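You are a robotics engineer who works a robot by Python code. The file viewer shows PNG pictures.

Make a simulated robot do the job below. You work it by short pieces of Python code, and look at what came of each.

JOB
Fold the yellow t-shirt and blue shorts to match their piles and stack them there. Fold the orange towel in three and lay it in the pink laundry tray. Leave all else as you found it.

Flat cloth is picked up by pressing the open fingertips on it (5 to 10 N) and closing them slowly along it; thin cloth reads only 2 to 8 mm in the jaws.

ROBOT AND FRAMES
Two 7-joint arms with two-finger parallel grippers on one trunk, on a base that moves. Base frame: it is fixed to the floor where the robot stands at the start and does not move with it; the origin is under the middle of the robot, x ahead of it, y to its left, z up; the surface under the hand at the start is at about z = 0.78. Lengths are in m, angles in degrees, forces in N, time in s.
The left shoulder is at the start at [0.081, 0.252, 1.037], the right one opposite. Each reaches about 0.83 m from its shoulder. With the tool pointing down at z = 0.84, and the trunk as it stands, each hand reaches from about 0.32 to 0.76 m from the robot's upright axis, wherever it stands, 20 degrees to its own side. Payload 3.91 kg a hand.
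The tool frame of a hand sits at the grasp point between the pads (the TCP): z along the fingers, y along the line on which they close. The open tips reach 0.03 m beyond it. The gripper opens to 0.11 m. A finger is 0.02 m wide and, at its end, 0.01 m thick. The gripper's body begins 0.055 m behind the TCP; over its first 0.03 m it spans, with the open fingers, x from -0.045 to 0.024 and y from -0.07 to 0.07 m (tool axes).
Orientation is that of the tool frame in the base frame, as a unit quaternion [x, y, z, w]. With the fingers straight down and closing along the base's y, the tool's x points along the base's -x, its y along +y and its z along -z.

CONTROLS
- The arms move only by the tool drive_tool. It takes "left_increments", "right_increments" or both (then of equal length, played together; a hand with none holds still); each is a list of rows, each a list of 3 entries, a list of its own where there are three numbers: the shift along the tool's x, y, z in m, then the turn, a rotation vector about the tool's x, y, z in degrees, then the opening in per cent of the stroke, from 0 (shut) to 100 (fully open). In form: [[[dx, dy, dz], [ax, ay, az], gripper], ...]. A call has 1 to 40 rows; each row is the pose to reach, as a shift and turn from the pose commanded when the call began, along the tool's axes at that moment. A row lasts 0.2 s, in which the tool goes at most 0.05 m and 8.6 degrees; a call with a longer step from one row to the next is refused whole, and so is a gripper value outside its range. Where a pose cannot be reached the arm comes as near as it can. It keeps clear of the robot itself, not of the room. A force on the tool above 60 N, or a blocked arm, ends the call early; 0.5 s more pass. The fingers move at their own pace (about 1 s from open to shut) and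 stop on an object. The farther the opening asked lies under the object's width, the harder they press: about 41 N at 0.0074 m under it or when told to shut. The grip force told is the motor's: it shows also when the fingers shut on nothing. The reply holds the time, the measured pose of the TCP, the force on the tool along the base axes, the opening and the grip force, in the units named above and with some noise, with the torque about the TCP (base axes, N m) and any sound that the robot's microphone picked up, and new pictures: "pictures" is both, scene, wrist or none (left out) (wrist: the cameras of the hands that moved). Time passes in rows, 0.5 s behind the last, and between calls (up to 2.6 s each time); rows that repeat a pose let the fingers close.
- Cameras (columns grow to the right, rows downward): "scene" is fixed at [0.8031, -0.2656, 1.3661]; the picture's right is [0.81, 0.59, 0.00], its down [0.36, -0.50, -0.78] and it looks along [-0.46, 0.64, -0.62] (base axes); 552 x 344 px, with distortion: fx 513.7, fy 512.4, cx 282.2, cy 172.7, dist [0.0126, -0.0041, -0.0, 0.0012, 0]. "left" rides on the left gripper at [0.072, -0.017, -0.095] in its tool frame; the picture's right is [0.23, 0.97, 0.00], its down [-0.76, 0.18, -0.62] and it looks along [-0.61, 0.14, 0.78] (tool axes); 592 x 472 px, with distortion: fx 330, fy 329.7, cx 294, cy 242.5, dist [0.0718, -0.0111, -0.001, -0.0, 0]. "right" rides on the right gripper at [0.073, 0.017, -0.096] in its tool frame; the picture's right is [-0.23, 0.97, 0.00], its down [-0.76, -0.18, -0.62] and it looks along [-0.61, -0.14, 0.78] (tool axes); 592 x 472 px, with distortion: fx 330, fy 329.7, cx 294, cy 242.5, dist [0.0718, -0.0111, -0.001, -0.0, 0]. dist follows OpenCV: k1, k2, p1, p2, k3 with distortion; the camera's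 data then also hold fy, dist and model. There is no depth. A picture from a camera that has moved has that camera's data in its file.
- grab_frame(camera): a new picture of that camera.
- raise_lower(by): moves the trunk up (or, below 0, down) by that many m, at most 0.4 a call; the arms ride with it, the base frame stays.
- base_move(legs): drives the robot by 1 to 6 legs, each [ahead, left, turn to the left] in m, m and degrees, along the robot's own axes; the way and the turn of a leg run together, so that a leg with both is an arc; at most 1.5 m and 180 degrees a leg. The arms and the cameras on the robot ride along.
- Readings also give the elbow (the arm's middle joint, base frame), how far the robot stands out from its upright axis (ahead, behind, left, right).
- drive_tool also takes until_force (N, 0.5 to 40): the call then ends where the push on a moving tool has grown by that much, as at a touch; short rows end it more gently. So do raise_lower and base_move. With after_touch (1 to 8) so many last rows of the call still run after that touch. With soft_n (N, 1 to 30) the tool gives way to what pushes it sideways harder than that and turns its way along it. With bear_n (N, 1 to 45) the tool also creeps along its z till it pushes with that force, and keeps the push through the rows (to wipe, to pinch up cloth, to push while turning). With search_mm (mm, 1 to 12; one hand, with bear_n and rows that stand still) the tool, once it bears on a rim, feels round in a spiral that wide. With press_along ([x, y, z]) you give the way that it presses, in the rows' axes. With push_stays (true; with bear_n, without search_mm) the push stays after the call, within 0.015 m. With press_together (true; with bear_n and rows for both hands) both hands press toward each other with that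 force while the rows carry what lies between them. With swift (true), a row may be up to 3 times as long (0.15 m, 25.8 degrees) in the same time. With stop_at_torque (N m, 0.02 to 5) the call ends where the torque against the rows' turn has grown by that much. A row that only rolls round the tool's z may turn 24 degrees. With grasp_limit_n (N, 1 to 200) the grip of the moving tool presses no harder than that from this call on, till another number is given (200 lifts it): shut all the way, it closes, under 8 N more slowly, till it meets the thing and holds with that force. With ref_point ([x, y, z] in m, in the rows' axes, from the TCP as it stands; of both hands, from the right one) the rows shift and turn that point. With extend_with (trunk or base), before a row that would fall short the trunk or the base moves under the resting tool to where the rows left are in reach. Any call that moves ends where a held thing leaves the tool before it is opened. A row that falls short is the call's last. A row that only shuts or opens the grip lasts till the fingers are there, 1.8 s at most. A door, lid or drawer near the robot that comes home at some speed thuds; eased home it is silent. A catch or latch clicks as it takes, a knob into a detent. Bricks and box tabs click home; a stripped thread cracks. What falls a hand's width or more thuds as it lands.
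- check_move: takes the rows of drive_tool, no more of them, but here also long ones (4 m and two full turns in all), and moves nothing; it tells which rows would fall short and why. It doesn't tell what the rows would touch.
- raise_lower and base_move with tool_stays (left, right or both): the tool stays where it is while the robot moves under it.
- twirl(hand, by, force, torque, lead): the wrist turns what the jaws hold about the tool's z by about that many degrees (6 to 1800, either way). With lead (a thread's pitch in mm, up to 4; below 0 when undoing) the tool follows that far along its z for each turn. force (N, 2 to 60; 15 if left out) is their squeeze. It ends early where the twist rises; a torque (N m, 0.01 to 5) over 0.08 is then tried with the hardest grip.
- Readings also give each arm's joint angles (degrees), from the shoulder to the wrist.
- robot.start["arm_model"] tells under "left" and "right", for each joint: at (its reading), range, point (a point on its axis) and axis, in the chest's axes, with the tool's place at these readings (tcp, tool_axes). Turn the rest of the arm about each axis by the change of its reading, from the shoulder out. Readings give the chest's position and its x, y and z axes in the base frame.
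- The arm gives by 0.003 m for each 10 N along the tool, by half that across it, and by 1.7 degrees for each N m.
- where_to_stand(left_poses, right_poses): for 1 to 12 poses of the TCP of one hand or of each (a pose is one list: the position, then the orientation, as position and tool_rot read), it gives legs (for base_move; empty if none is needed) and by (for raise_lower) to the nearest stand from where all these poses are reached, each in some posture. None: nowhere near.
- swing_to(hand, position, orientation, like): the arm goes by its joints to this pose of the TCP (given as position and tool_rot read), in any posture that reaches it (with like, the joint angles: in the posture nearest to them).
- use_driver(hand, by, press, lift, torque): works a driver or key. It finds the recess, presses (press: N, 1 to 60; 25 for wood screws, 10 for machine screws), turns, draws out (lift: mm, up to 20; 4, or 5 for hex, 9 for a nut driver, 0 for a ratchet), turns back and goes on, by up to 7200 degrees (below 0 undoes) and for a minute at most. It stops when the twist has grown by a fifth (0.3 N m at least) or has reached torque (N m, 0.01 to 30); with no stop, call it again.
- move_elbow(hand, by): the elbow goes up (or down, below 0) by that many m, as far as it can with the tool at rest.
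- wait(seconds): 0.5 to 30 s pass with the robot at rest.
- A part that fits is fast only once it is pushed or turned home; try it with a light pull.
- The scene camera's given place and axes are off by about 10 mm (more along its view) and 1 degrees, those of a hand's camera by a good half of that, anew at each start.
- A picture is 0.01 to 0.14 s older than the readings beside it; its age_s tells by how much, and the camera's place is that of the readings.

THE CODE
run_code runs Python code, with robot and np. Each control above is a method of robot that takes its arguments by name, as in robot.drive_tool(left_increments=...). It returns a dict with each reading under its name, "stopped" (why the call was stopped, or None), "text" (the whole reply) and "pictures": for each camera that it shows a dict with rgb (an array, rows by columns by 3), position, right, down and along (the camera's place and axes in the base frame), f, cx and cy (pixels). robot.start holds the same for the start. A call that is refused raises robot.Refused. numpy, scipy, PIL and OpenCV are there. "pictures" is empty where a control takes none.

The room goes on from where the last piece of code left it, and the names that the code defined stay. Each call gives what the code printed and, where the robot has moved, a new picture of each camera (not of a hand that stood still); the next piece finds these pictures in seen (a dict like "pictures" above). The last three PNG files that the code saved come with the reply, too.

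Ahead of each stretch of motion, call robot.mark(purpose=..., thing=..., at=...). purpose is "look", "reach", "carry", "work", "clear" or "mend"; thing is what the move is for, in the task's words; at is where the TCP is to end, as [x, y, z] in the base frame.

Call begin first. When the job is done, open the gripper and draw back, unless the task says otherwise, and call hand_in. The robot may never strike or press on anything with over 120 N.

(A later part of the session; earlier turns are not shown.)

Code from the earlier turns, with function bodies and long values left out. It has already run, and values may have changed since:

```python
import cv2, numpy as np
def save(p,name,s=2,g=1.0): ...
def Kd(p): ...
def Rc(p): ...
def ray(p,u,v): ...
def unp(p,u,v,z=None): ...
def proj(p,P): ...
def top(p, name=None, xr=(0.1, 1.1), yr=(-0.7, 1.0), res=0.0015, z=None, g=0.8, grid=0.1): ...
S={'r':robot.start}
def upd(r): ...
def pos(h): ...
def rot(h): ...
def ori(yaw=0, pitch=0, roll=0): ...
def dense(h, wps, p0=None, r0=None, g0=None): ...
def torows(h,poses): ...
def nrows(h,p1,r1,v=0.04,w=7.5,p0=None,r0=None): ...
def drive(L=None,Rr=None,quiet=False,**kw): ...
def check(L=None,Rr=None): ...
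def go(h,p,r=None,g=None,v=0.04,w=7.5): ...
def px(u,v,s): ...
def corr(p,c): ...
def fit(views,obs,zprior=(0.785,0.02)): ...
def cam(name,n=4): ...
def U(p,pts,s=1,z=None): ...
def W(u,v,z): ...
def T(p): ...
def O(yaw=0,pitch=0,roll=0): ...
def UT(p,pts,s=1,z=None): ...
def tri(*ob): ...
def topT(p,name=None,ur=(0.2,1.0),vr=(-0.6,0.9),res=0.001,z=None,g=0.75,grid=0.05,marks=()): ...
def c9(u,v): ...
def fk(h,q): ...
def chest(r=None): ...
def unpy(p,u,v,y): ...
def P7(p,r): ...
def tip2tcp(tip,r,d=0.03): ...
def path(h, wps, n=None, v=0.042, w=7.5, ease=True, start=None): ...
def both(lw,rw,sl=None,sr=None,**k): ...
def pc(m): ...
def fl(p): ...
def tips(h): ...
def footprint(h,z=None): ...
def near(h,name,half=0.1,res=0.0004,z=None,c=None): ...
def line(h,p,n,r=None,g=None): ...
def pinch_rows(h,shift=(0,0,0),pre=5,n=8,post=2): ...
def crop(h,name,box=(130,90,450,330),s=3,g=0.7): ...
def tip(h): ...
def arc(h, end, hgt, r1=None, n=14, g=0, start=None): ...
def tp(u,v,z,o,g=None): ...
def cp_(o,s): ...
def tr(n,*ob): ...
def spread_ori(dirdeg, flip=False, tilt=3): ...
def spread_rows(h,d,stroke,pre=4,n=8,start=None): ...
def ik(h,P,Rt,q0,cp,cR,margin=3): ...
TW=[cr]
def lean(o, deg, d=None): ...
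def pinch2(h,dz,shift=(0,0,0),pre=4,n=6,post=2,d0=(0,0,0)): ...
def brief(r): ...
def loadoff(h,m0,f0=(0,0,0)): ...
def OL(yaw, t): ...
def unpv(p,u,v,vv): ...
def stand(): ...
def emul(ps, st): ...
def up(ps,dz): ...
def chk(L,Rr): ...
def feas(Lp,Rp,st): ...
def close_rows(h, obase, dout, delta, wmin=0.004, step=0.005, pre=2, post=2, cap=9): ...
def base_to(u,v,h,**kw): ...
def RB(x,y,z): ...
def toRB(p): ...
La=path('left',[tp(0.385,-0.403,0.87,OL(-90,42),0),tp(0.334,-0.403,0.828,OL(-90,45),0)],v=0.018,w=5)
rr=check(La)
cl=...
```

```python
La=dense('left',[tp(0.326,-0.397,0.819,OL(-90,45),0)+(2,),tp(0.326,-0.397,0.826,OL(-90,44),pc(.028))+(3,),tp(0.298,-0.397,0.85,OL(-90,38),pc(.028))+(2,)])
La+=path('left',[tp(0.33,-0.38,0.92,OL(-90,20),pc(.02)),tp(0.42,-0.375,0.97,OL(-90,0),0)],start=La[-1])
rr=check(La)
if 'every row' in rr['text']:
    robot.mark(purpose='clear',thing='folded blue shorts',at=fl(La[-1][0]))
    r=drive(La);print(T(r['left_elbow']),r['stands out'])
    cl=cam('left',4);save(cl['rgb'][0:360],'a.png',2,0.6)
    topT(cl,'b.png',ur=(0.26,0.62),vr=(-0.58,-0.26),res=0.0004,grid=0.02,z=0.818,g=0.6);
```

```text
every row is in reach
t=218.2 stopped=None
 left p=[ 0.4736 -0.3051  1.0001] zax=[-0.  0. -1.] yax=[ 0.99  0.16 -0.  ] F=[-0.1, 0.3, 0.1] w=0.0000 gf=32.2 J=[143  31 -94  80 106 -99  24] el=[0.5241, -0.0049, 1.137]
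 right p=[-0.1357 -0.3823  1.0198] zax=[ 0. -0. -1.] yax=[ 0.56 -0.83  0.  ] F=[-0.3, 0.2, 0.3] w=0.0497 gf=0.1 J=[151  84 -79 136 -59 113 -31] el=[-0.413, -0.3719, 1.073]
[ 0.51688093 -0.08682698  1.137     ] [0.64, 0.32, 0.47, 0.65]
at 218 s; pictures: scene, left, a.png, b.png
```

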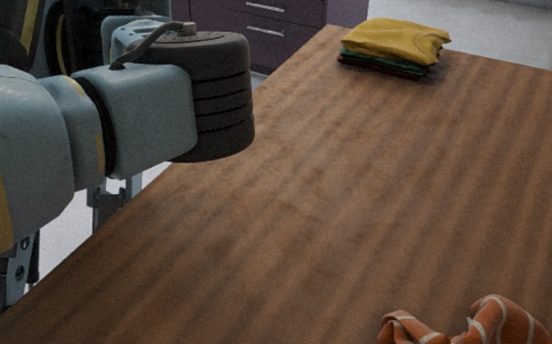

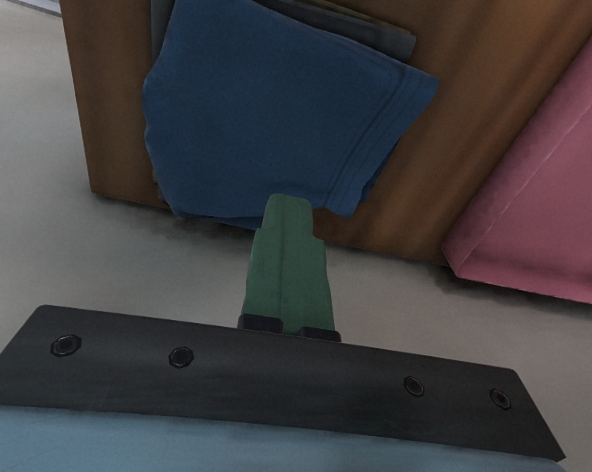

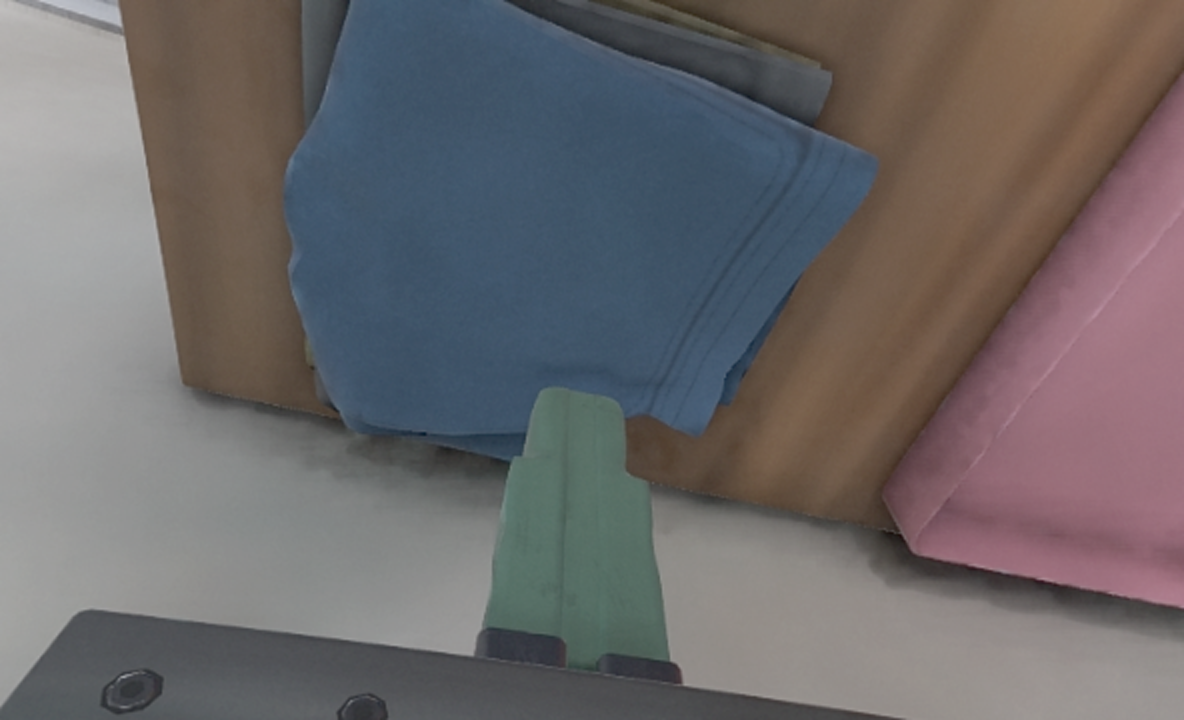

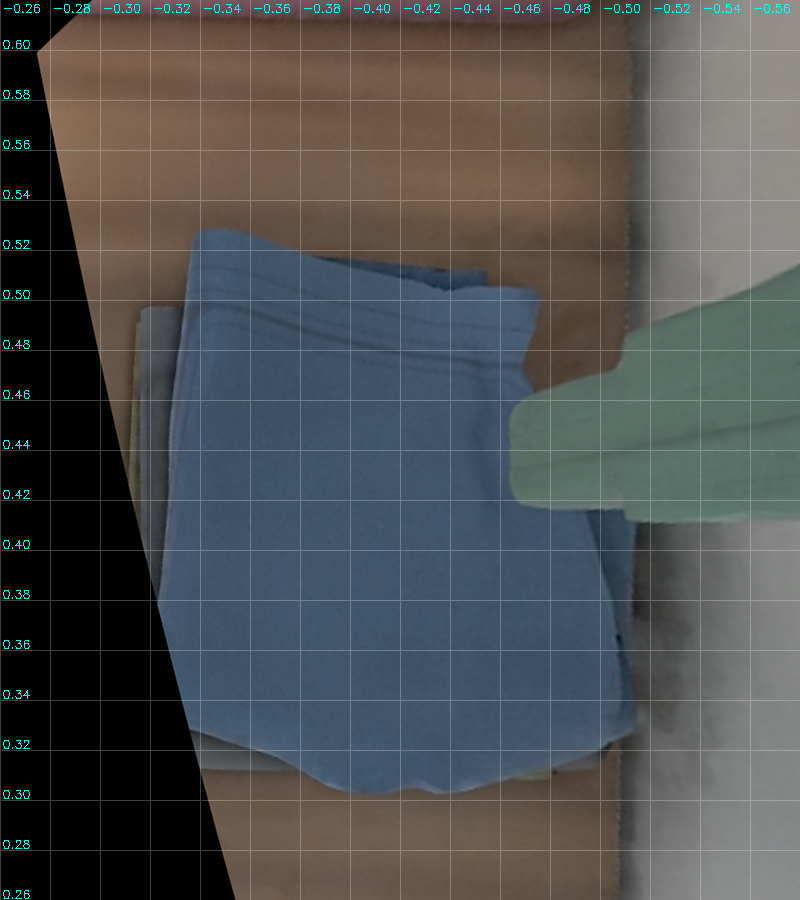

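```python
SHO=[cl]
La=path('left',[tp(0.46,-0.17,0.93,OL(-90,0),pc(.03))])
robot.mark(purpose='clear',thing='folded blue shorts',at=fl(La[-1][0]))
r=drive(La)
cl=cam('left',6);SHO.append(cl);save(cl['rgb'][130:340,100:450],'a.png',4,0.55)
save(TW[0]['rgb'][90:320,360:592],'b.png',5,0.7);save(TW[1]['rgb'][190:350,380:592],'c.png',6,0.7)
```

```text
t=219.9 stopped=None
 left p=[ 0.4796 -0.0954  0.9594] zax=[ 0.   -0.01 -1.  ] yax=[0.99 0.16 0.  ] F=[0.3, -0.2, 0.2] w=0.0306 gf=0.1 J=[148  68 -96 124 106 -98  32] el=[0.5668, 0.1979, 1.097]
 right p=[-0.1356 -0.3824  1.0199] zax=[ 0. -0. -1.] yax=[ 0.56 -0.83  0.  ] F=[0.1, -0.2, -0.3] w=0.0497 gf=0.1 J=[151  84 -79 136 -59 113 -31] el=[-0.4119, -0.3721, 1.0731]
at 220 s; pictures: scene, left, a.png, b.png, c.png
```

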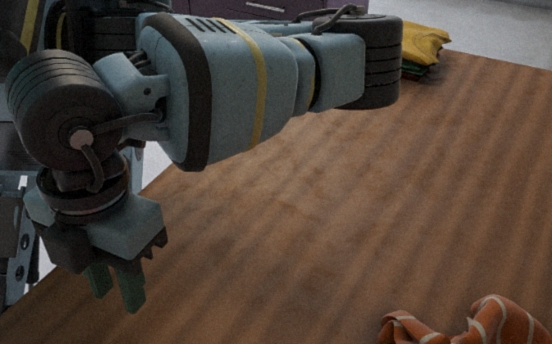

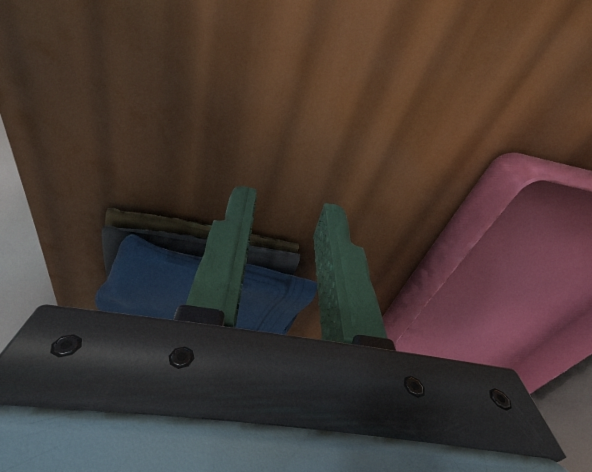

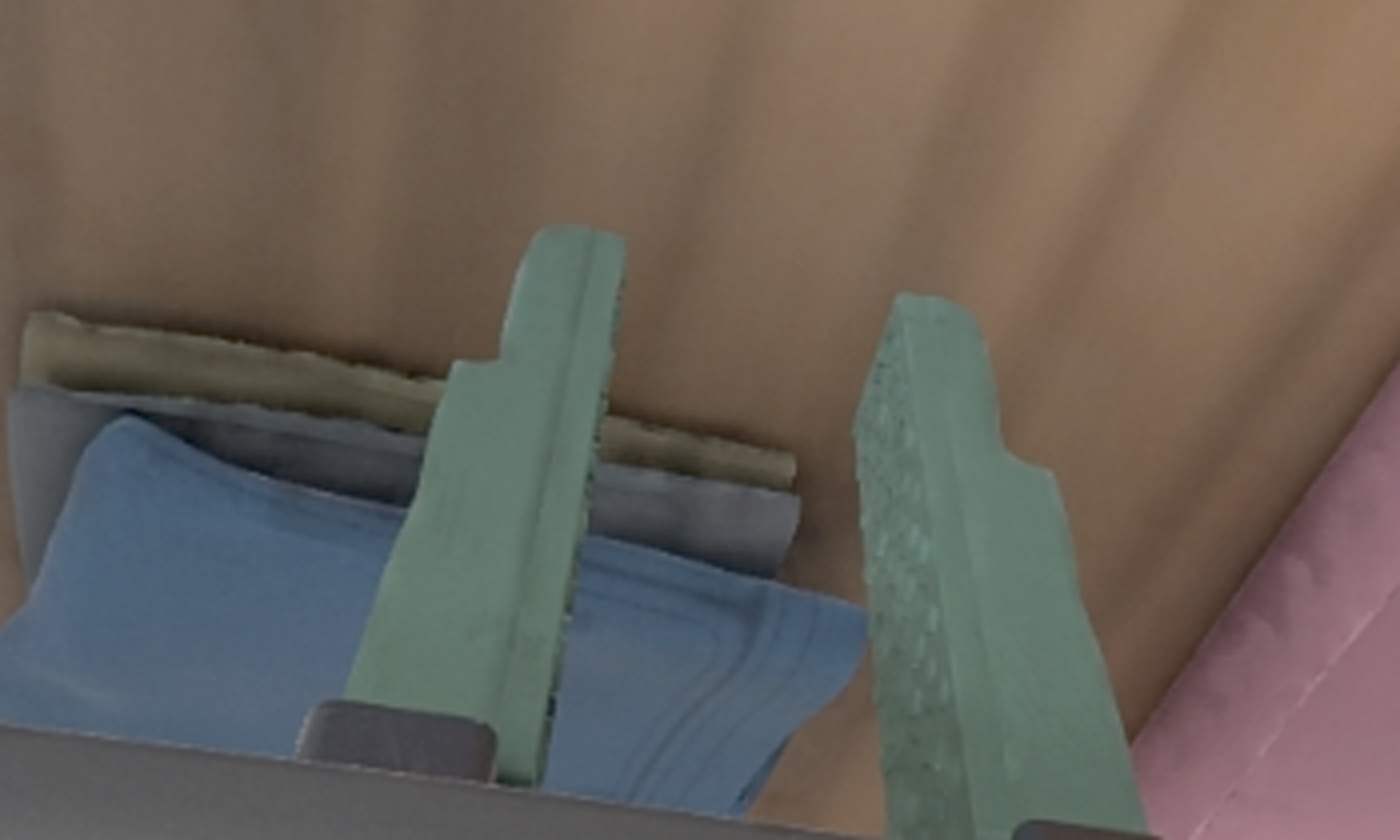

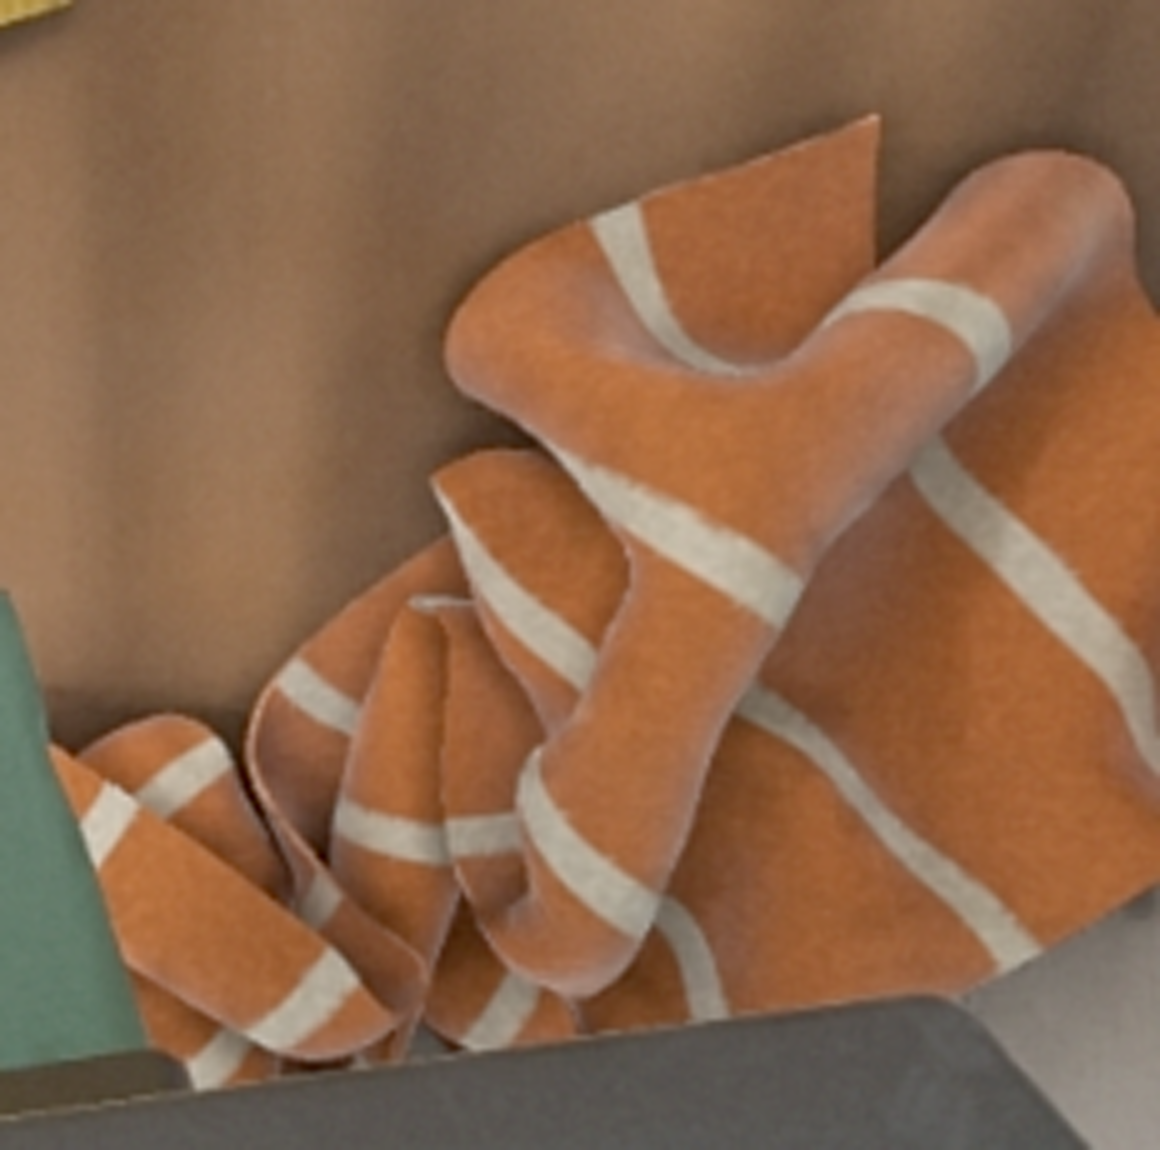

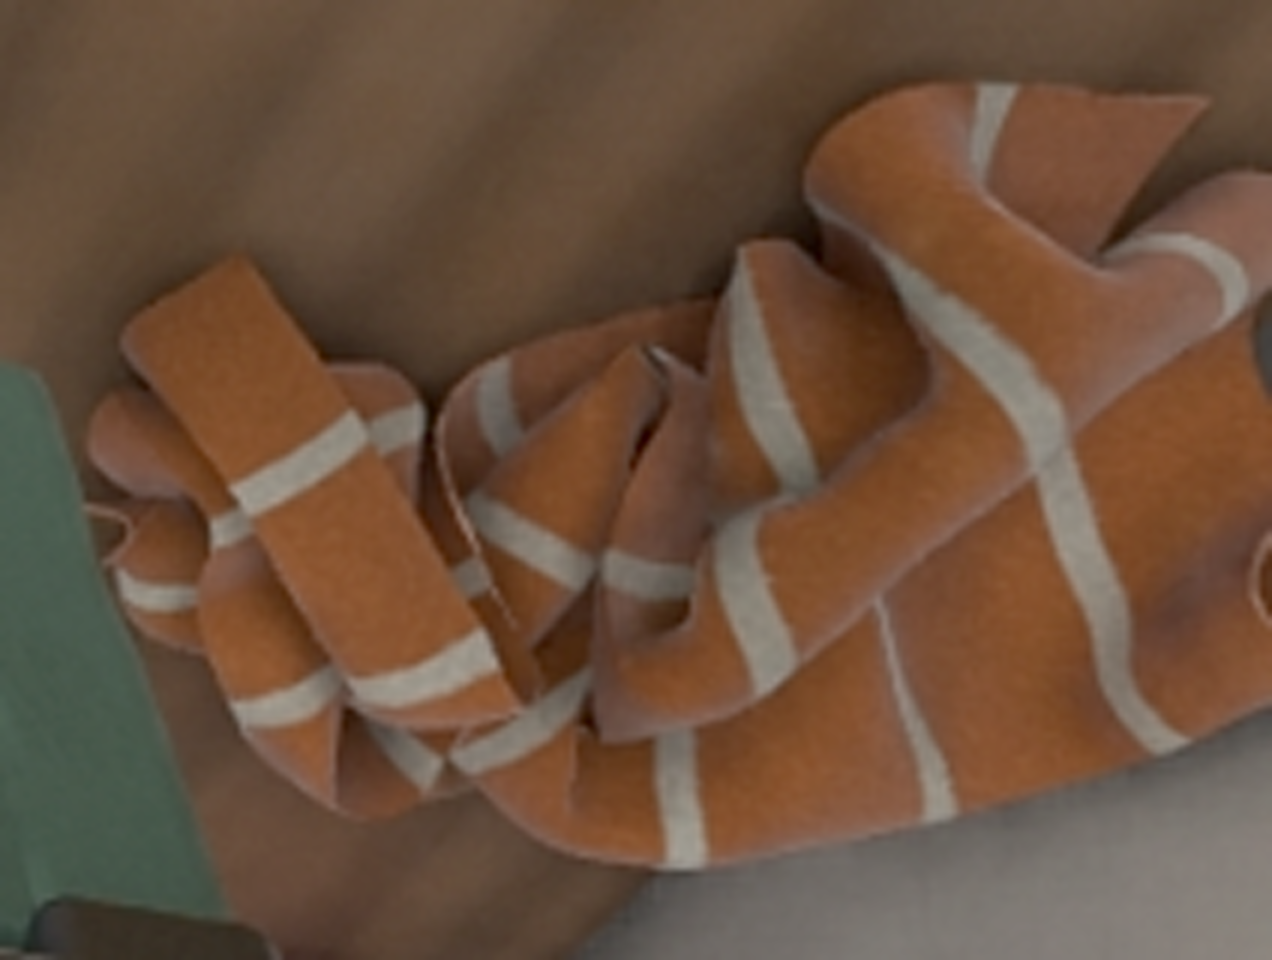

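```python
tr('blue waistL',(SHO[0],(438,80)),(SHO[1],(318,284)));tr('grey waistL',(SHO[0],(415,36)),(SHO[1],(300,253)))
A=tr('towel corner',(TW[0],cp_((360,90),5)(878,115)),(TW[1],cp_((380,190),6)(1208,97)))
tr('stripe1 at edge',(TW[0],cp_((360,90),5)(612,210)),(TW[1],cp_((380,190),6)(998,84)))
tr('loop',(TW[0],cp_((360,90),5)(447,350)),(TW[1],cp_((380,190),6)(805,180)))
tr('top',(TW[0],cp_((360,90),5)(790,605)),(TW[1],cp_((380,190),6)(1050,450)))
def sweep(target,pts):
    u0,v0,h0=stand();u,v,h=target;th=np.radians(h-h0);a=np.radians(h0)+th/2;d=np.array([u-u0,v-v0]);k=(th/2)/np.sin(th/2) if abs(th)>1e-6 else 1
    leg=k*np.array([d[0]*np.cos(a)+d[1]*np.sin(a),-d[0]*np.sin(a)+d[1]*np.cos(a)]);p=np.array([u0,v0]);out=[]
    for i in range(50):
        b=np.radians(h0)+th*(i+.5)/50;M=np.array([[np.cos(b),-np.sin(b)],[np.sin(b),np.cos(b)]]);p=p+M@leg/50
        out.append([p+M@np.array(q[:2]) for q in pts])
    out=np.array(out);print('min v',np.round(out[...,1].min(0),3),'max u',np.round(out[...,0].max(0),3))
pts=[toRB(S['r']['right_elbow']),toRB(pos('right')),toRB(pos('left')),(0.02,0.18),(0.32,-0.32)]
print(np.round(pts[:3],2));sweep((0.11,0.29,0),pts)
```

```text
blue waistL [ 0.528 -0.339  0.814] [np.float64(0.2), np.float64(0.2)]
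grey waistL [ 0.503 -0.318  0.794] [np.float64(0.6), np.float64(0.5)]
towel corner [0.857 0.109 0.762] [np.float64(3.8), np.float64(2.8)]
stripe1 at edge [0.818 0.104 0.764] [np.float64(3.6), np.float64(2.8)]
loop [0.792 0.083 0.768] [np.float64(7.2), np.float64(5.7)]
top [0.827 0.059 0.818] [np.float64(0.8), np.float64(0.6)]
[[ 0.13 -0.58  1.07]
 [ 0.3  -0.36  1.02]
 [ 0.41  0.31  0.96]]
min v [-0.396 -0.359 -0.161  0.132 -0.359] max u [0.236 0.405 0.605 0.203 0.426]
at 220 s; pictures: none, as the robot has not moved
```

```python
robot.mark(purpose='reach',thing='orange towel, exposed corner',at=fl(W(0.82,0.11,0.81)))
r=base_to(0.11,0.29,0);print(r['stands out'],T(r['right_elbow']),T(pos('right')),T(tip('left')))
Ra=path('right',[tp(0.60,0.05,1.0,O(-45,5),pc(.04)),tp(0.76,0.10,0.92,O(0,5),pc(.04))])
La=path('left',[tp(0.52,0.52,0.98,O(-90),pc(.06))],n=len(Ra))
rr=check(La,Ra)
if 'every row' in rr['text']:
    r=drive(La,Ra);print(r['stands out'],T(r['right_elbow']))
    cr=cam('right');save(cr['rgb'][0:360],'a.png',2,0.7)
    topT(cr,'b.png',ur=(0.66,0.94),vr=(-0.12,0.22),res=0.0004,grid=0.02,z=0.781);
```

```text
leg [-2.60e-02  2.61e-01  6.43e+01] -> [0.11 0.29 0.2 ] None
[0.47, 0.32, 0.62, 0.65] [ 0.24688574 -0.28928299  1.073     ] [ 0.41153753 -0.06730732  1.0197    ] [0.52375503 0.60288257 0.92970078]
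every row is in reach
t=226.8 stopped=None
 left p=[0.433  0.5953 1.0102] zax=[-0. -0. -1.] yax=[ 0.99  0.16 -0.  ] F=[-0.2, 0.2, 0.3] w=0.0584 gf=0.0 J=[ 148   53  -87  121  114 -101  -20] el=[0.2651, 0.8439, 1.1299]
 right p=[0.732  0.2184 0.9496] zax=[ 0.09  0.01 -1.  ] yax=[-0.15  0.99 -0.  ] F=[0.2, -0.6, -0.1] w=0.0407 gf=0.1 J=[ 133   27  -89   69  -87   95 -137] el=[0.505, -0.0038, 1.091]
[0.69, 0.32, 0.57, 0.44] [ 0.49818816 -0.08275262  1.091     ]
at 227 s; pictures: scene, right, left, a.png, b.png
```

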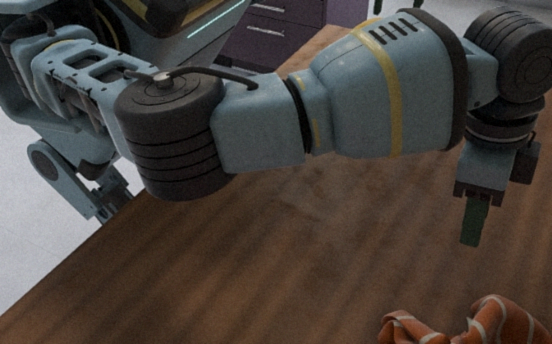

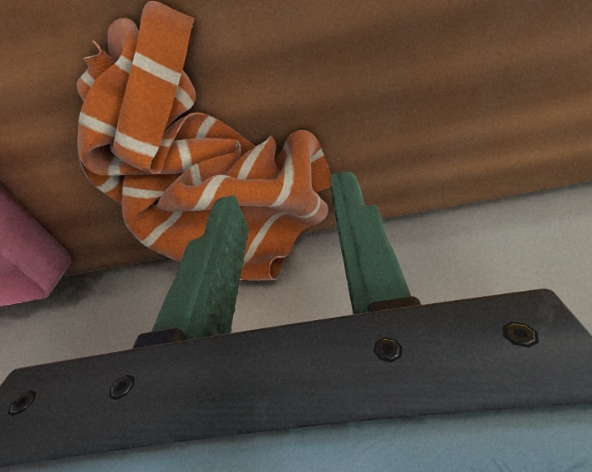

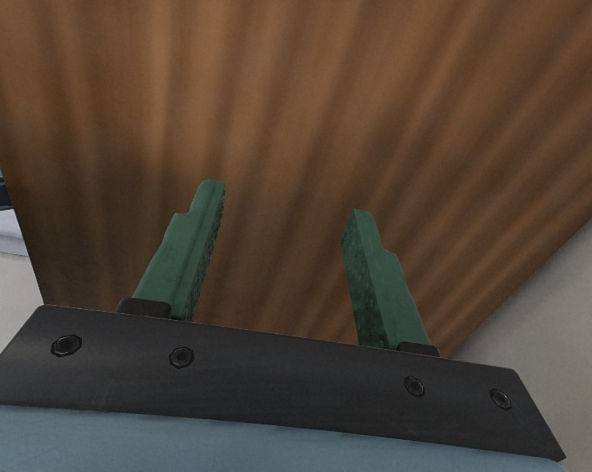

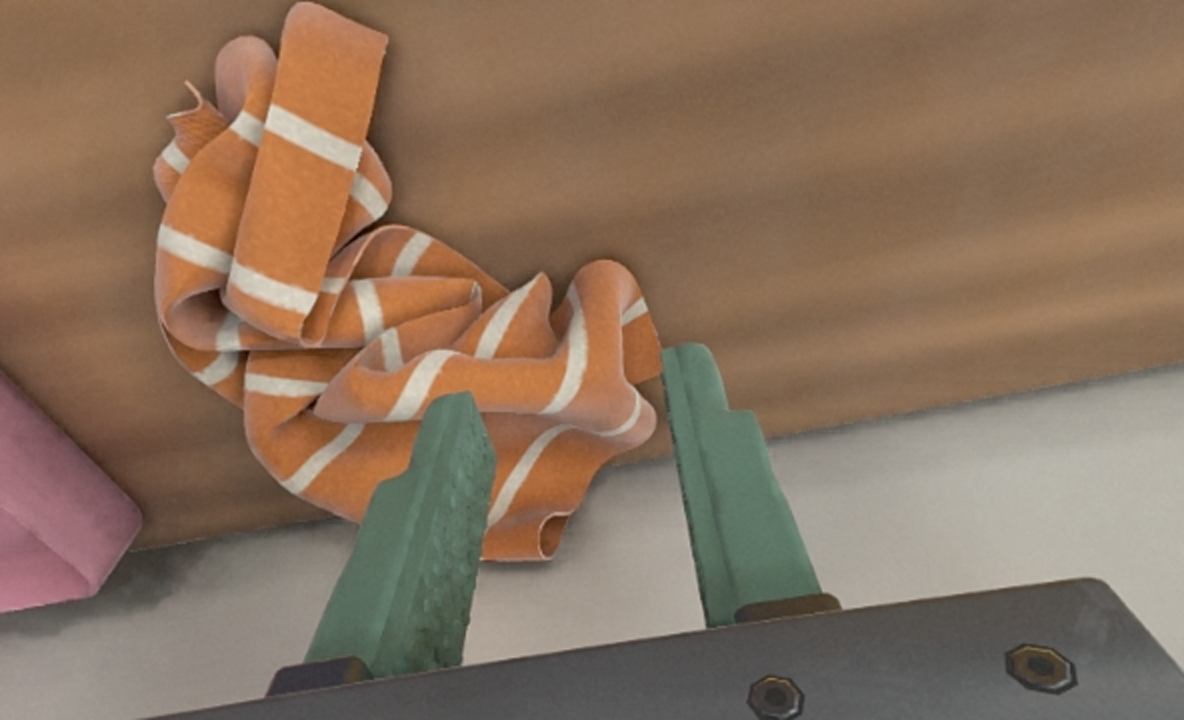

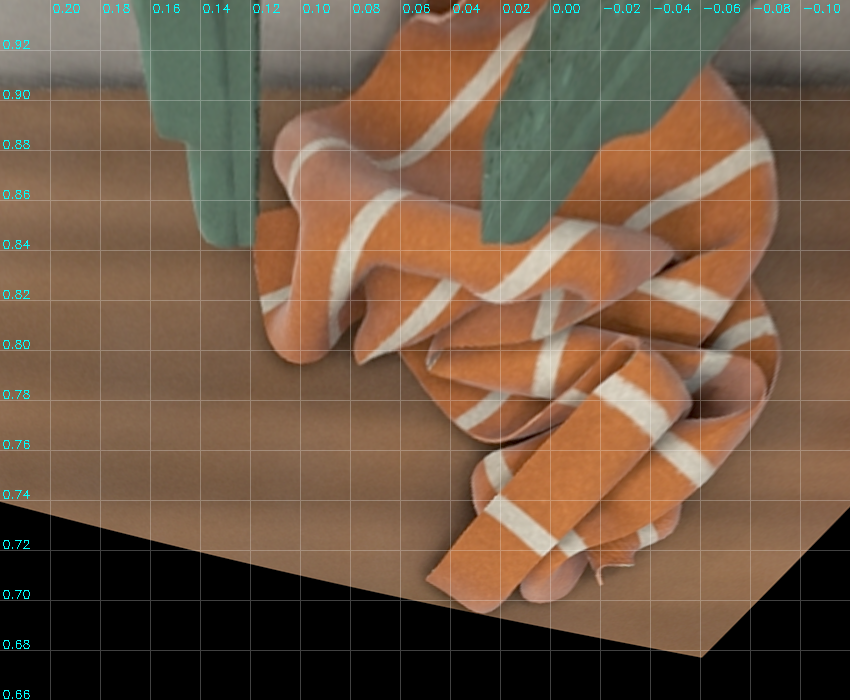

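```python
import inspect
cs=cam('scene',4); cr=cam('right',4); cl=cam('left',4)
save(cs,'s.png',2); save(cr,'r.png',2); save(cl,'l.png',1.5)
print(stand()); print(T(tip('left')),T(tip('right')))
```

```text
(np.float64(0.10999362394434692), np.float64(0.2904693661844388), 0.1999999999999993)
[0.52070985 0.52024116 0.98020012] [0.75973731 0.10117199 0.91971152]
at 227 s; pictures: s.png, r.png, l.png
```

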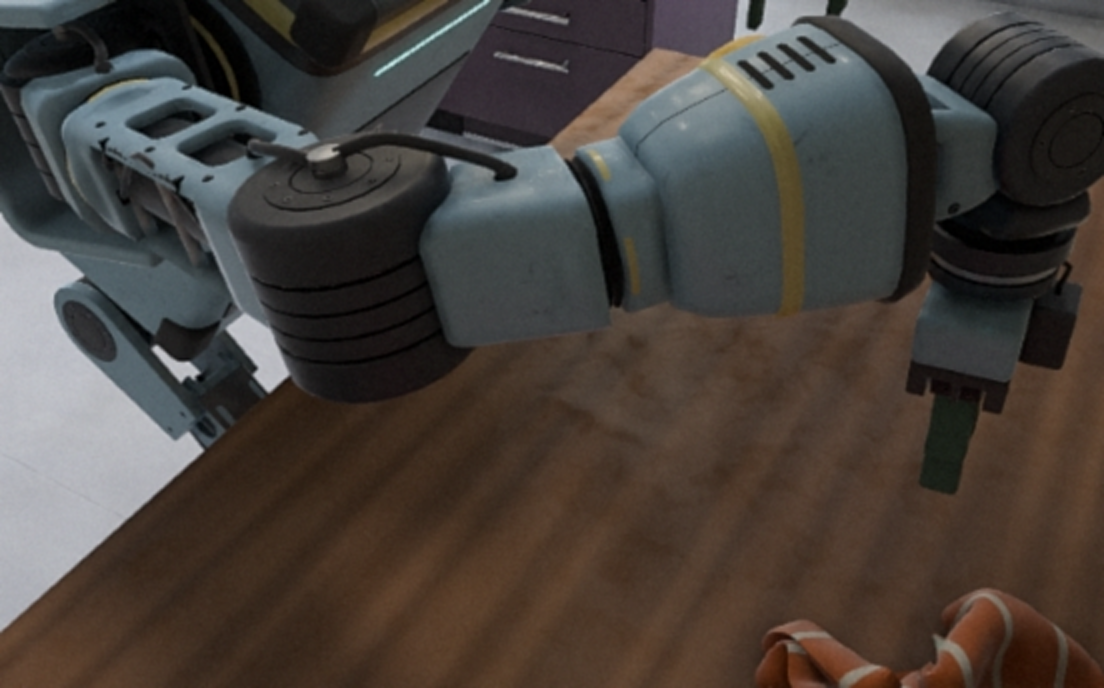

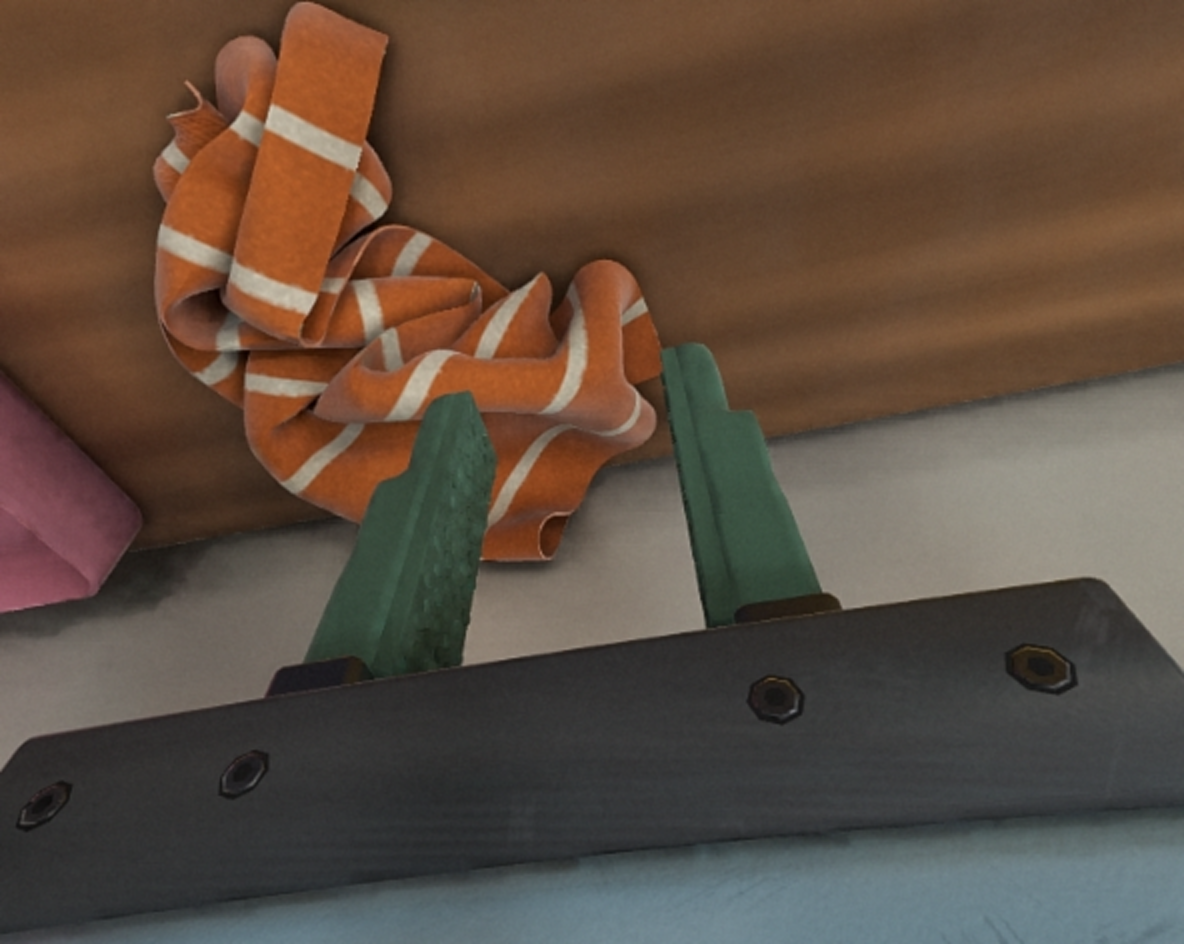

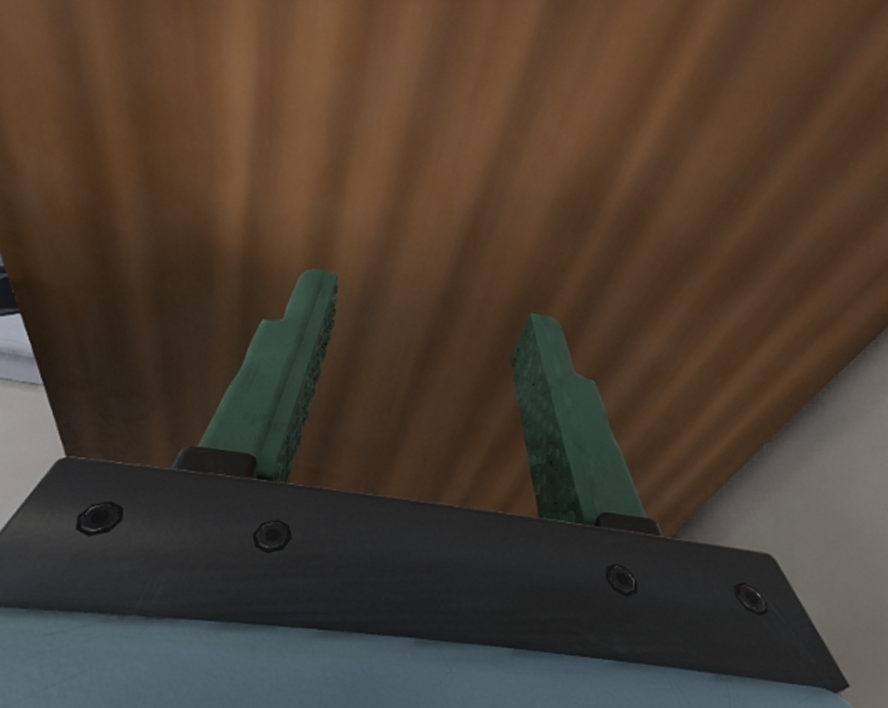

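```python
from PIL import Image
import cv2
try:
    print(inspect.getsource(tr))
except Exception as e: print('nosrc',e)
def zoom(p,box,name,s=4,g=0.8):
    im=p['rgb'].astype(np.float32)
    x0,y0,x1,y1=box
    c=cv2.resize(im[y0:y1,x0:x1],None,fx=s,fy=s,interpolation=cv2.INTER_CUBIC)
    c=(np.clip(c,0,255)/255)**g*255
    Image.fromarray(c.astype(np.uint8)).save(name)
zoom(cr,(60,0,350,290),'a.png',4,0.8)
zoom(cs,(360,270,552,344),'b.png',6,0.6)
print(T(cr['position']),T(cs['position']))
for k in TW: print(type(k), T(k['position']) if isinstance(k,dict) and 'position' in k else k.keys())
save(TW[0],'c.png',2,0.8)
```

```text
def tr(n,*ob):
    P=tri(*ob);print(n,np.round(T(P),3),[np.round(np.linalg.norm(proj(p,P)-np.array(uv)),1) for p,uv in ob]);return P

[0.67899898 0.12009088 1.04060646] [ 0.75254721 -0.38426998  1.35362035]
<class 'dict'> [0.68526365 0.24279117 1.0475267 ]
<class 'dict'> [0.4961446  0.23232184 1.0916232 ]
at 227 s; pictures: a.png, b.png, c.png
```

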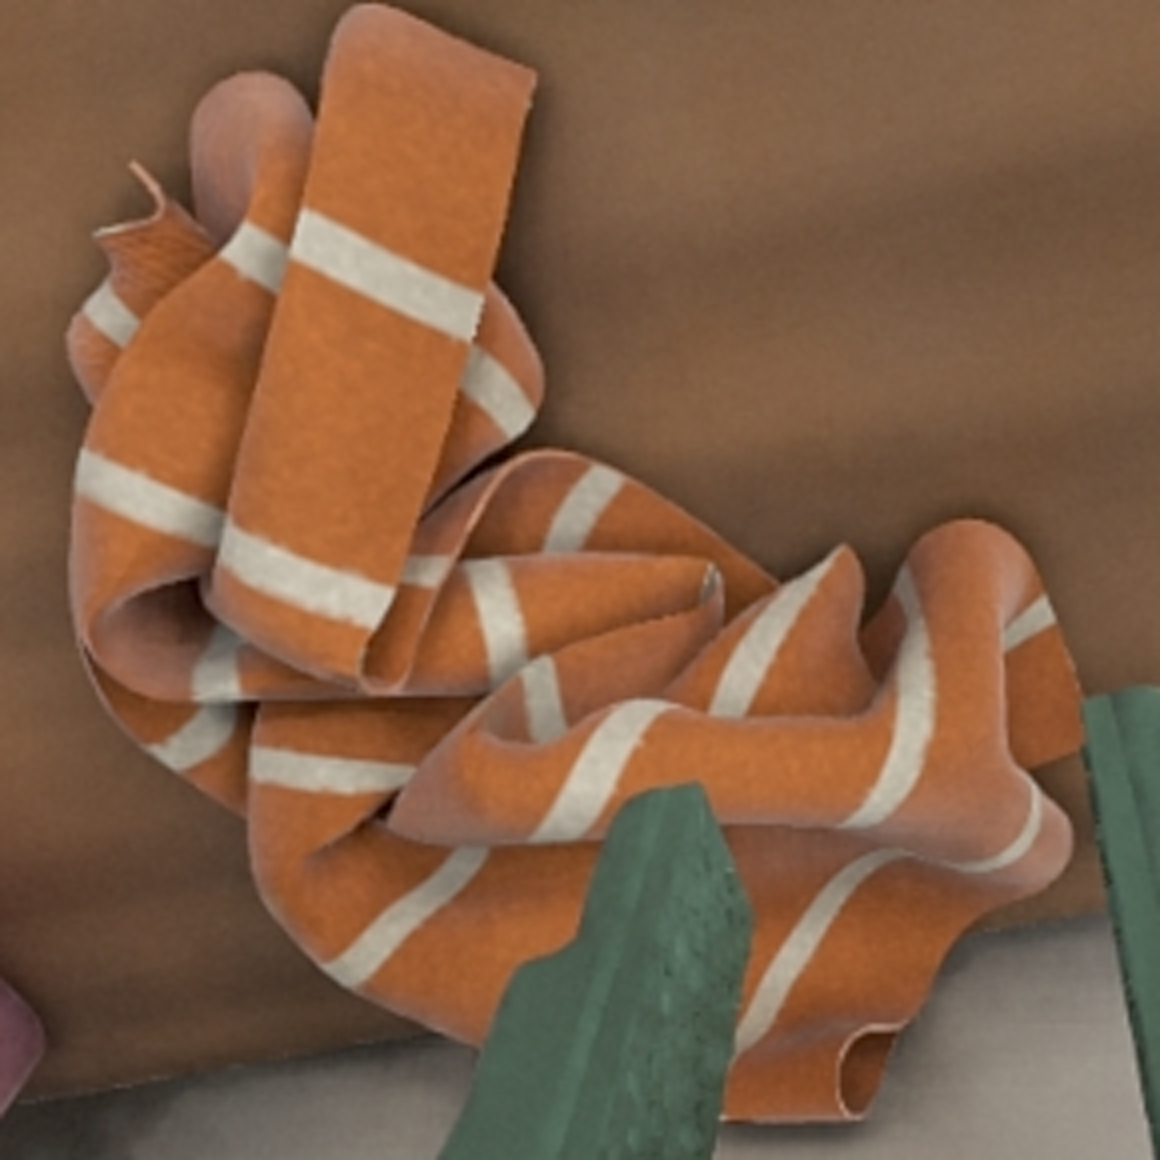

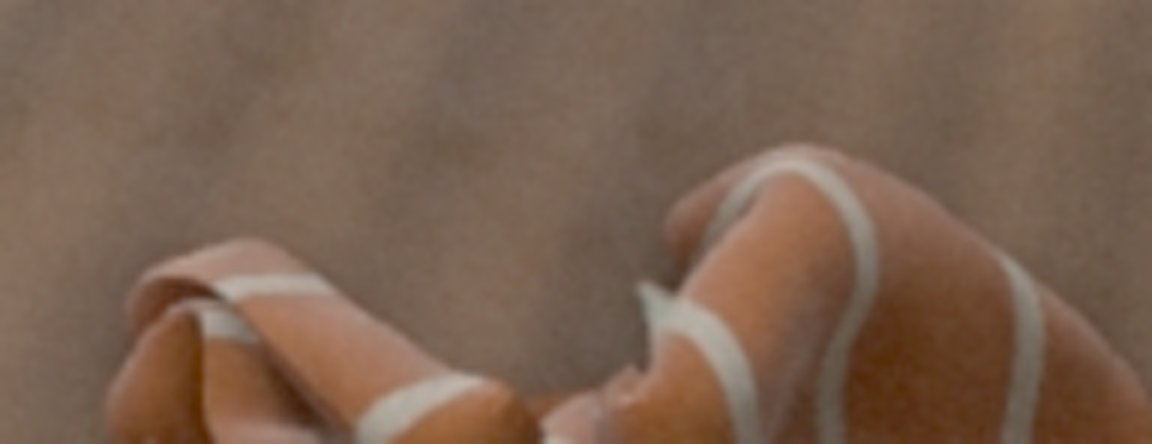

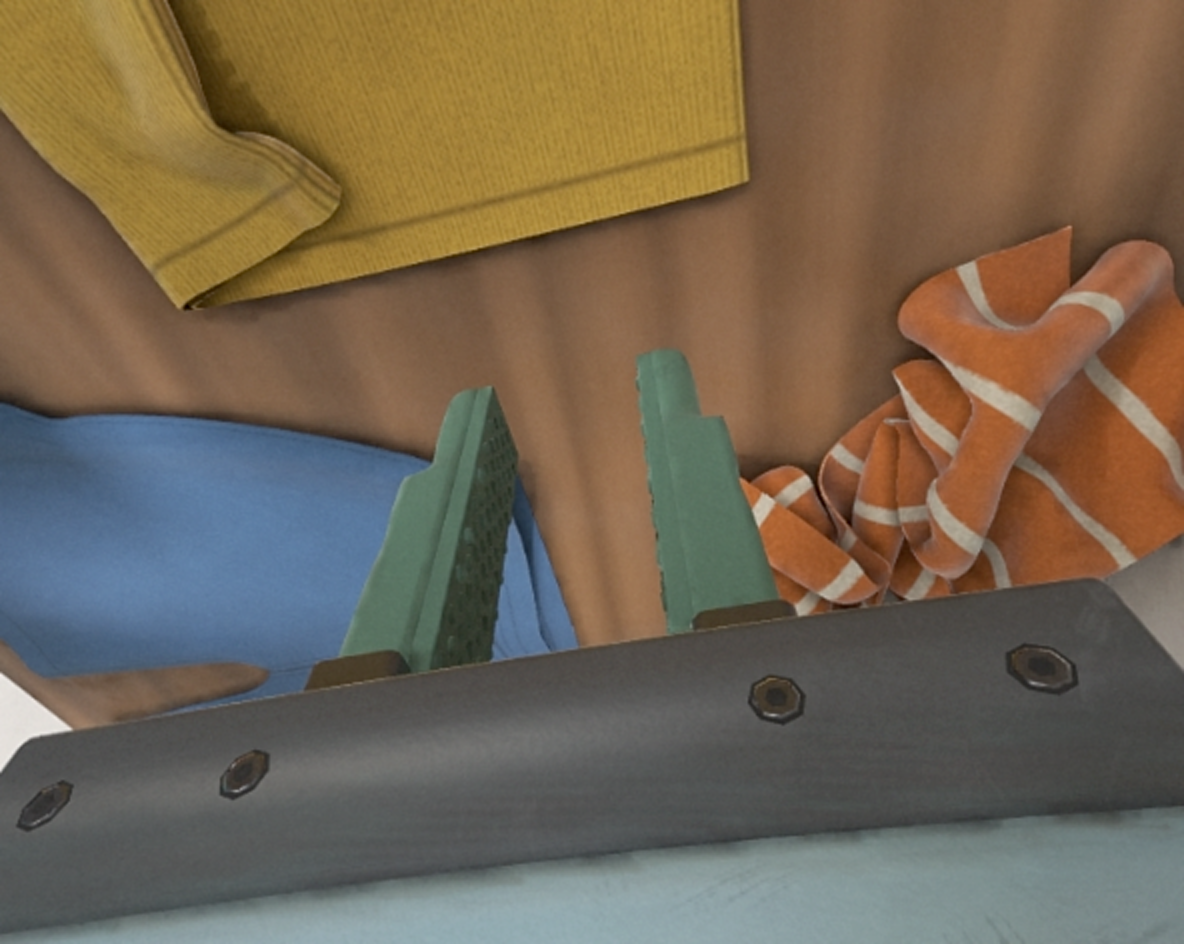

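```python
def zp(x,y,box,s): return (box[0]+(x+0.5)/s-0.5, box[1]+(y+0.5)/s-0.5)
A=lambda x,y: zp(x,y,(60,0),4); B=lambda x,y: zp(x,y,(360,270),6)
tr('stripe1 free edge',(cr,A(478,315)),(cs,B(330,287)))
tr('stripe2 free edge',(cr,A(385,607)),(cs,B(480,380)))
tr('stripe1 fold',(cr,A(300,235)),(cs,B(225,290)))
tr('corner',(cr,A(535,72)),(cs,B(250,238)))
C=lambda x,y: px(x,y,2)
tr('stripe2 free edge b',(cr,A(385,607)),(TW[0],C(857,570)))
tr('stripe1 free edge b',(cr,A(478,315)),(TW[0],C(770,503)))
tr('corner a',(cr,A(1082,750)),(TW[0],C(1071,227)))
tr('pt',(cr,A(845,545)),(TW[0],C(893,372)))
for z in (0.78,0.80,0.82,0.83):
    print(z,[np.round(T(unp(cr,*A(*q),z=z))[:2],3) for q in [(535,72),(360,5),(478,315),(135,162),(95,233)]])
```

```text
stripe1 free edge [0.733 0.032 0.803] [np.float64(0.6), np.float64(0.3)]
stripe2 free edge [0.766 0.005 0.829] [np.float64(0.8), np.float64(0.4)]
stripe1 fold [0.715 0.015 0.812] [np.float64(1.6), np.float64(0.6)]
corner [0.711 0.051 0.783] [np.float64(5.6), np.float64(2.2)]
stripe2 free edge b [0.756 0.015 0.845] [np.float64(6.8), np.float64(5.1)]
stripe1 free edge b [0.726 0.039 0.819] [np.float64(7.5), np.float64(4.5)]
corner a [0.852 0.117 0.778] [np.float64(4.8), np.float64(6.9)]
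pt [0.784 0.08  0.796] [np.float64(5.5), np.float64(5.1)]
0.78 [array([0.708, 0.05 ]), array([0.695, 0.027]), array([0.739, 0.024]), array([ 0.706, -0.02 ]), array([ 0.714, -0.034])]
0.8 [array([0.706, 0.055]), array([0.694, 0.034]), array([0.734, 0.031]), array([ 0.704, -0.009]), array([ 0.711, -0.022])]
0.82 [array([0.704, 0.06 ]), array([0.693, 0.041]), array([0.73 , 0.039]), array([0.702, 0.001]), array([ 0.709, -0.01 ])]
0.83 [array([0.703, 0.063]), array([0.692, 0.045]), array([0.728, 0.042]), array([0.701, 0.007]), array([ 0.707, -0.004])]
at 227 s; pictures: none, as the robot has not moved
```

```python
for st in [(0.11,0.12,0),(0.11,0.09,0),(0.11,0.07,0),(0.11,0.05,0)]:
    print(st,[feas([tp(0.71,0.045,0.78,O(y),30)],[tp(0.55,-0.22,0.93,O(-90),30)],st) for y in(-128,-110,-90)],
      [feas([tp(0.60,0.25,0.85,O(-90),30)],[tp(u,v,0.78,O(y),30)],st) for u,v,y in((0.71,-0.02,-90),(0.71,-0.02,-45),(0.65,0.1,-90),(0.6,0.2,-90))],
      [feas([tp(u,st[1]+0.14,z,lean(O(-90),t),30)],[tp(u,st[1]-0.14,z,lean(O(-90),t),30)],st) for u,z,t in((0.70,1.2,30),(0.75,1.2,45),(0.35,0.80,0),(0.38,0.80,20),(0.62,0.79,-40),(0.76,0.78,0))])
print(robot.start['arm_model']['right'])
```

```text
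(0.11, 0.12, 0) ['.', '.', '.'] ['.', '.', '.', 'L'] ['.', '.', 'LR', 'LR', '.', '.']
(0.11, 0.09, 0) ['.', '.', '.'] ['.', '.', '.', 'L'] ['.', '.', 'LR', 'LR', '.', '.']
(0.11, 0.07, 0) ['.', '.', '.'] ['.', '.', '.', 'L'] ['.', '.', 'LR', 'LR', '.', '.']
(0.11, 0.05, 0) ['.', '.', '.'] ['.', '.', '.', 'L'] ['.', '.', 'LR', 'LR', '.', '.']
{'at': [135.24, 1.86, -85.39, 79.42, -79.7, 96.8, -101.11], 'range': [[-66.0, 170.0], [-23.0, 147.0], [-147.0, 147.0], [2.0, 144.0], [-164.0, 164.0], [-115.0, 115.0], [-172.0, 172.0]], 'point': [[0.02, -0.182, 0.0], [0.02, -0.252, 0.0], [0.0903, -0.2552, 0.0709], [0.2532, -0.2329, 0.2386], [0.2835, -0.1437, 0.2796], [0.3035, 0.0596, 0.3231], [0.3342, 0.0597, 0.2775]], 'axis': [[0.0, -1.0, 0.0], [0.7101, 0.0, -0.7041], [0.7037, -0.0325, 0.7097], [-0.7097, -0.0803, 0.7], [0.0956, 0.9733, 0.2085], [-0.8137, 0.1971, -0.5469], [0.5581, 0.0014, -0.8298]], 'slides': [False, False, False, False, False, False, False], 'tcp': [0.4095, 0.0599, 0.1655], 'tool_axes': [[-0.8298, 0.0045, -0.5581], [0.0029, 1.0, 0.0036], [0.5581, 0.0014, -0.8298]]}
at 227 s; pictures: scene
```

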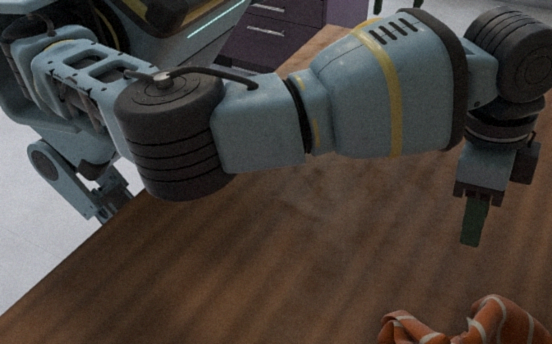

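```python
robot.mark(purpose='reach',thing='orange towel',at=fl(W(0.71,0.045,0.81)))
r=base_to(0.11,0.10,0.0)
brief(r); print(T(r['right_elbow']),T(tip('right')),T(tip('left')))
cr2=cam('right'); cl2=cam('left'); cs2=cam('scene')
save(cr2,'r.png',2,0.8); save(cl2,'l.png',2,0.8)
```

```text
leg [-0.   -0.19 -0.2 ] -> [ 0.11   0.097 -0.3  ] None
t=229.5 stopped=None
 left p=[0.4644 0.4034 1.01  ] zax=[-0. -0. -1.] yax=[ 0.99  0.16 -0.  ] F=[-0.1, 0.2, 0.5] w=0.0584 gf=0.0 J=[ 148   53  -87  121  114 -101  -20] el=[0.297, 0.6531, 1.1299]
 right p=[0.7619 0.0251 0.9495] zax=[ 0.09  0.01 -1.  ] yax=[-0.15  0.99 -0.  ] F=[-0.1, -0.3, 0.0] w=0.0407 gf=0.1 J=[ 133   27  -89   69  -87   95 -137] el=[0.534, -0.1961, 1.0909]
[ 0.49674878 -0.27722169  1.0909    ] [ 0.75903073 -0.09443072  0.91961155] [0.52170349 0.32579197 0.98000012]
at 229 s; pictures: scene, right, left, r.png, l.png
```

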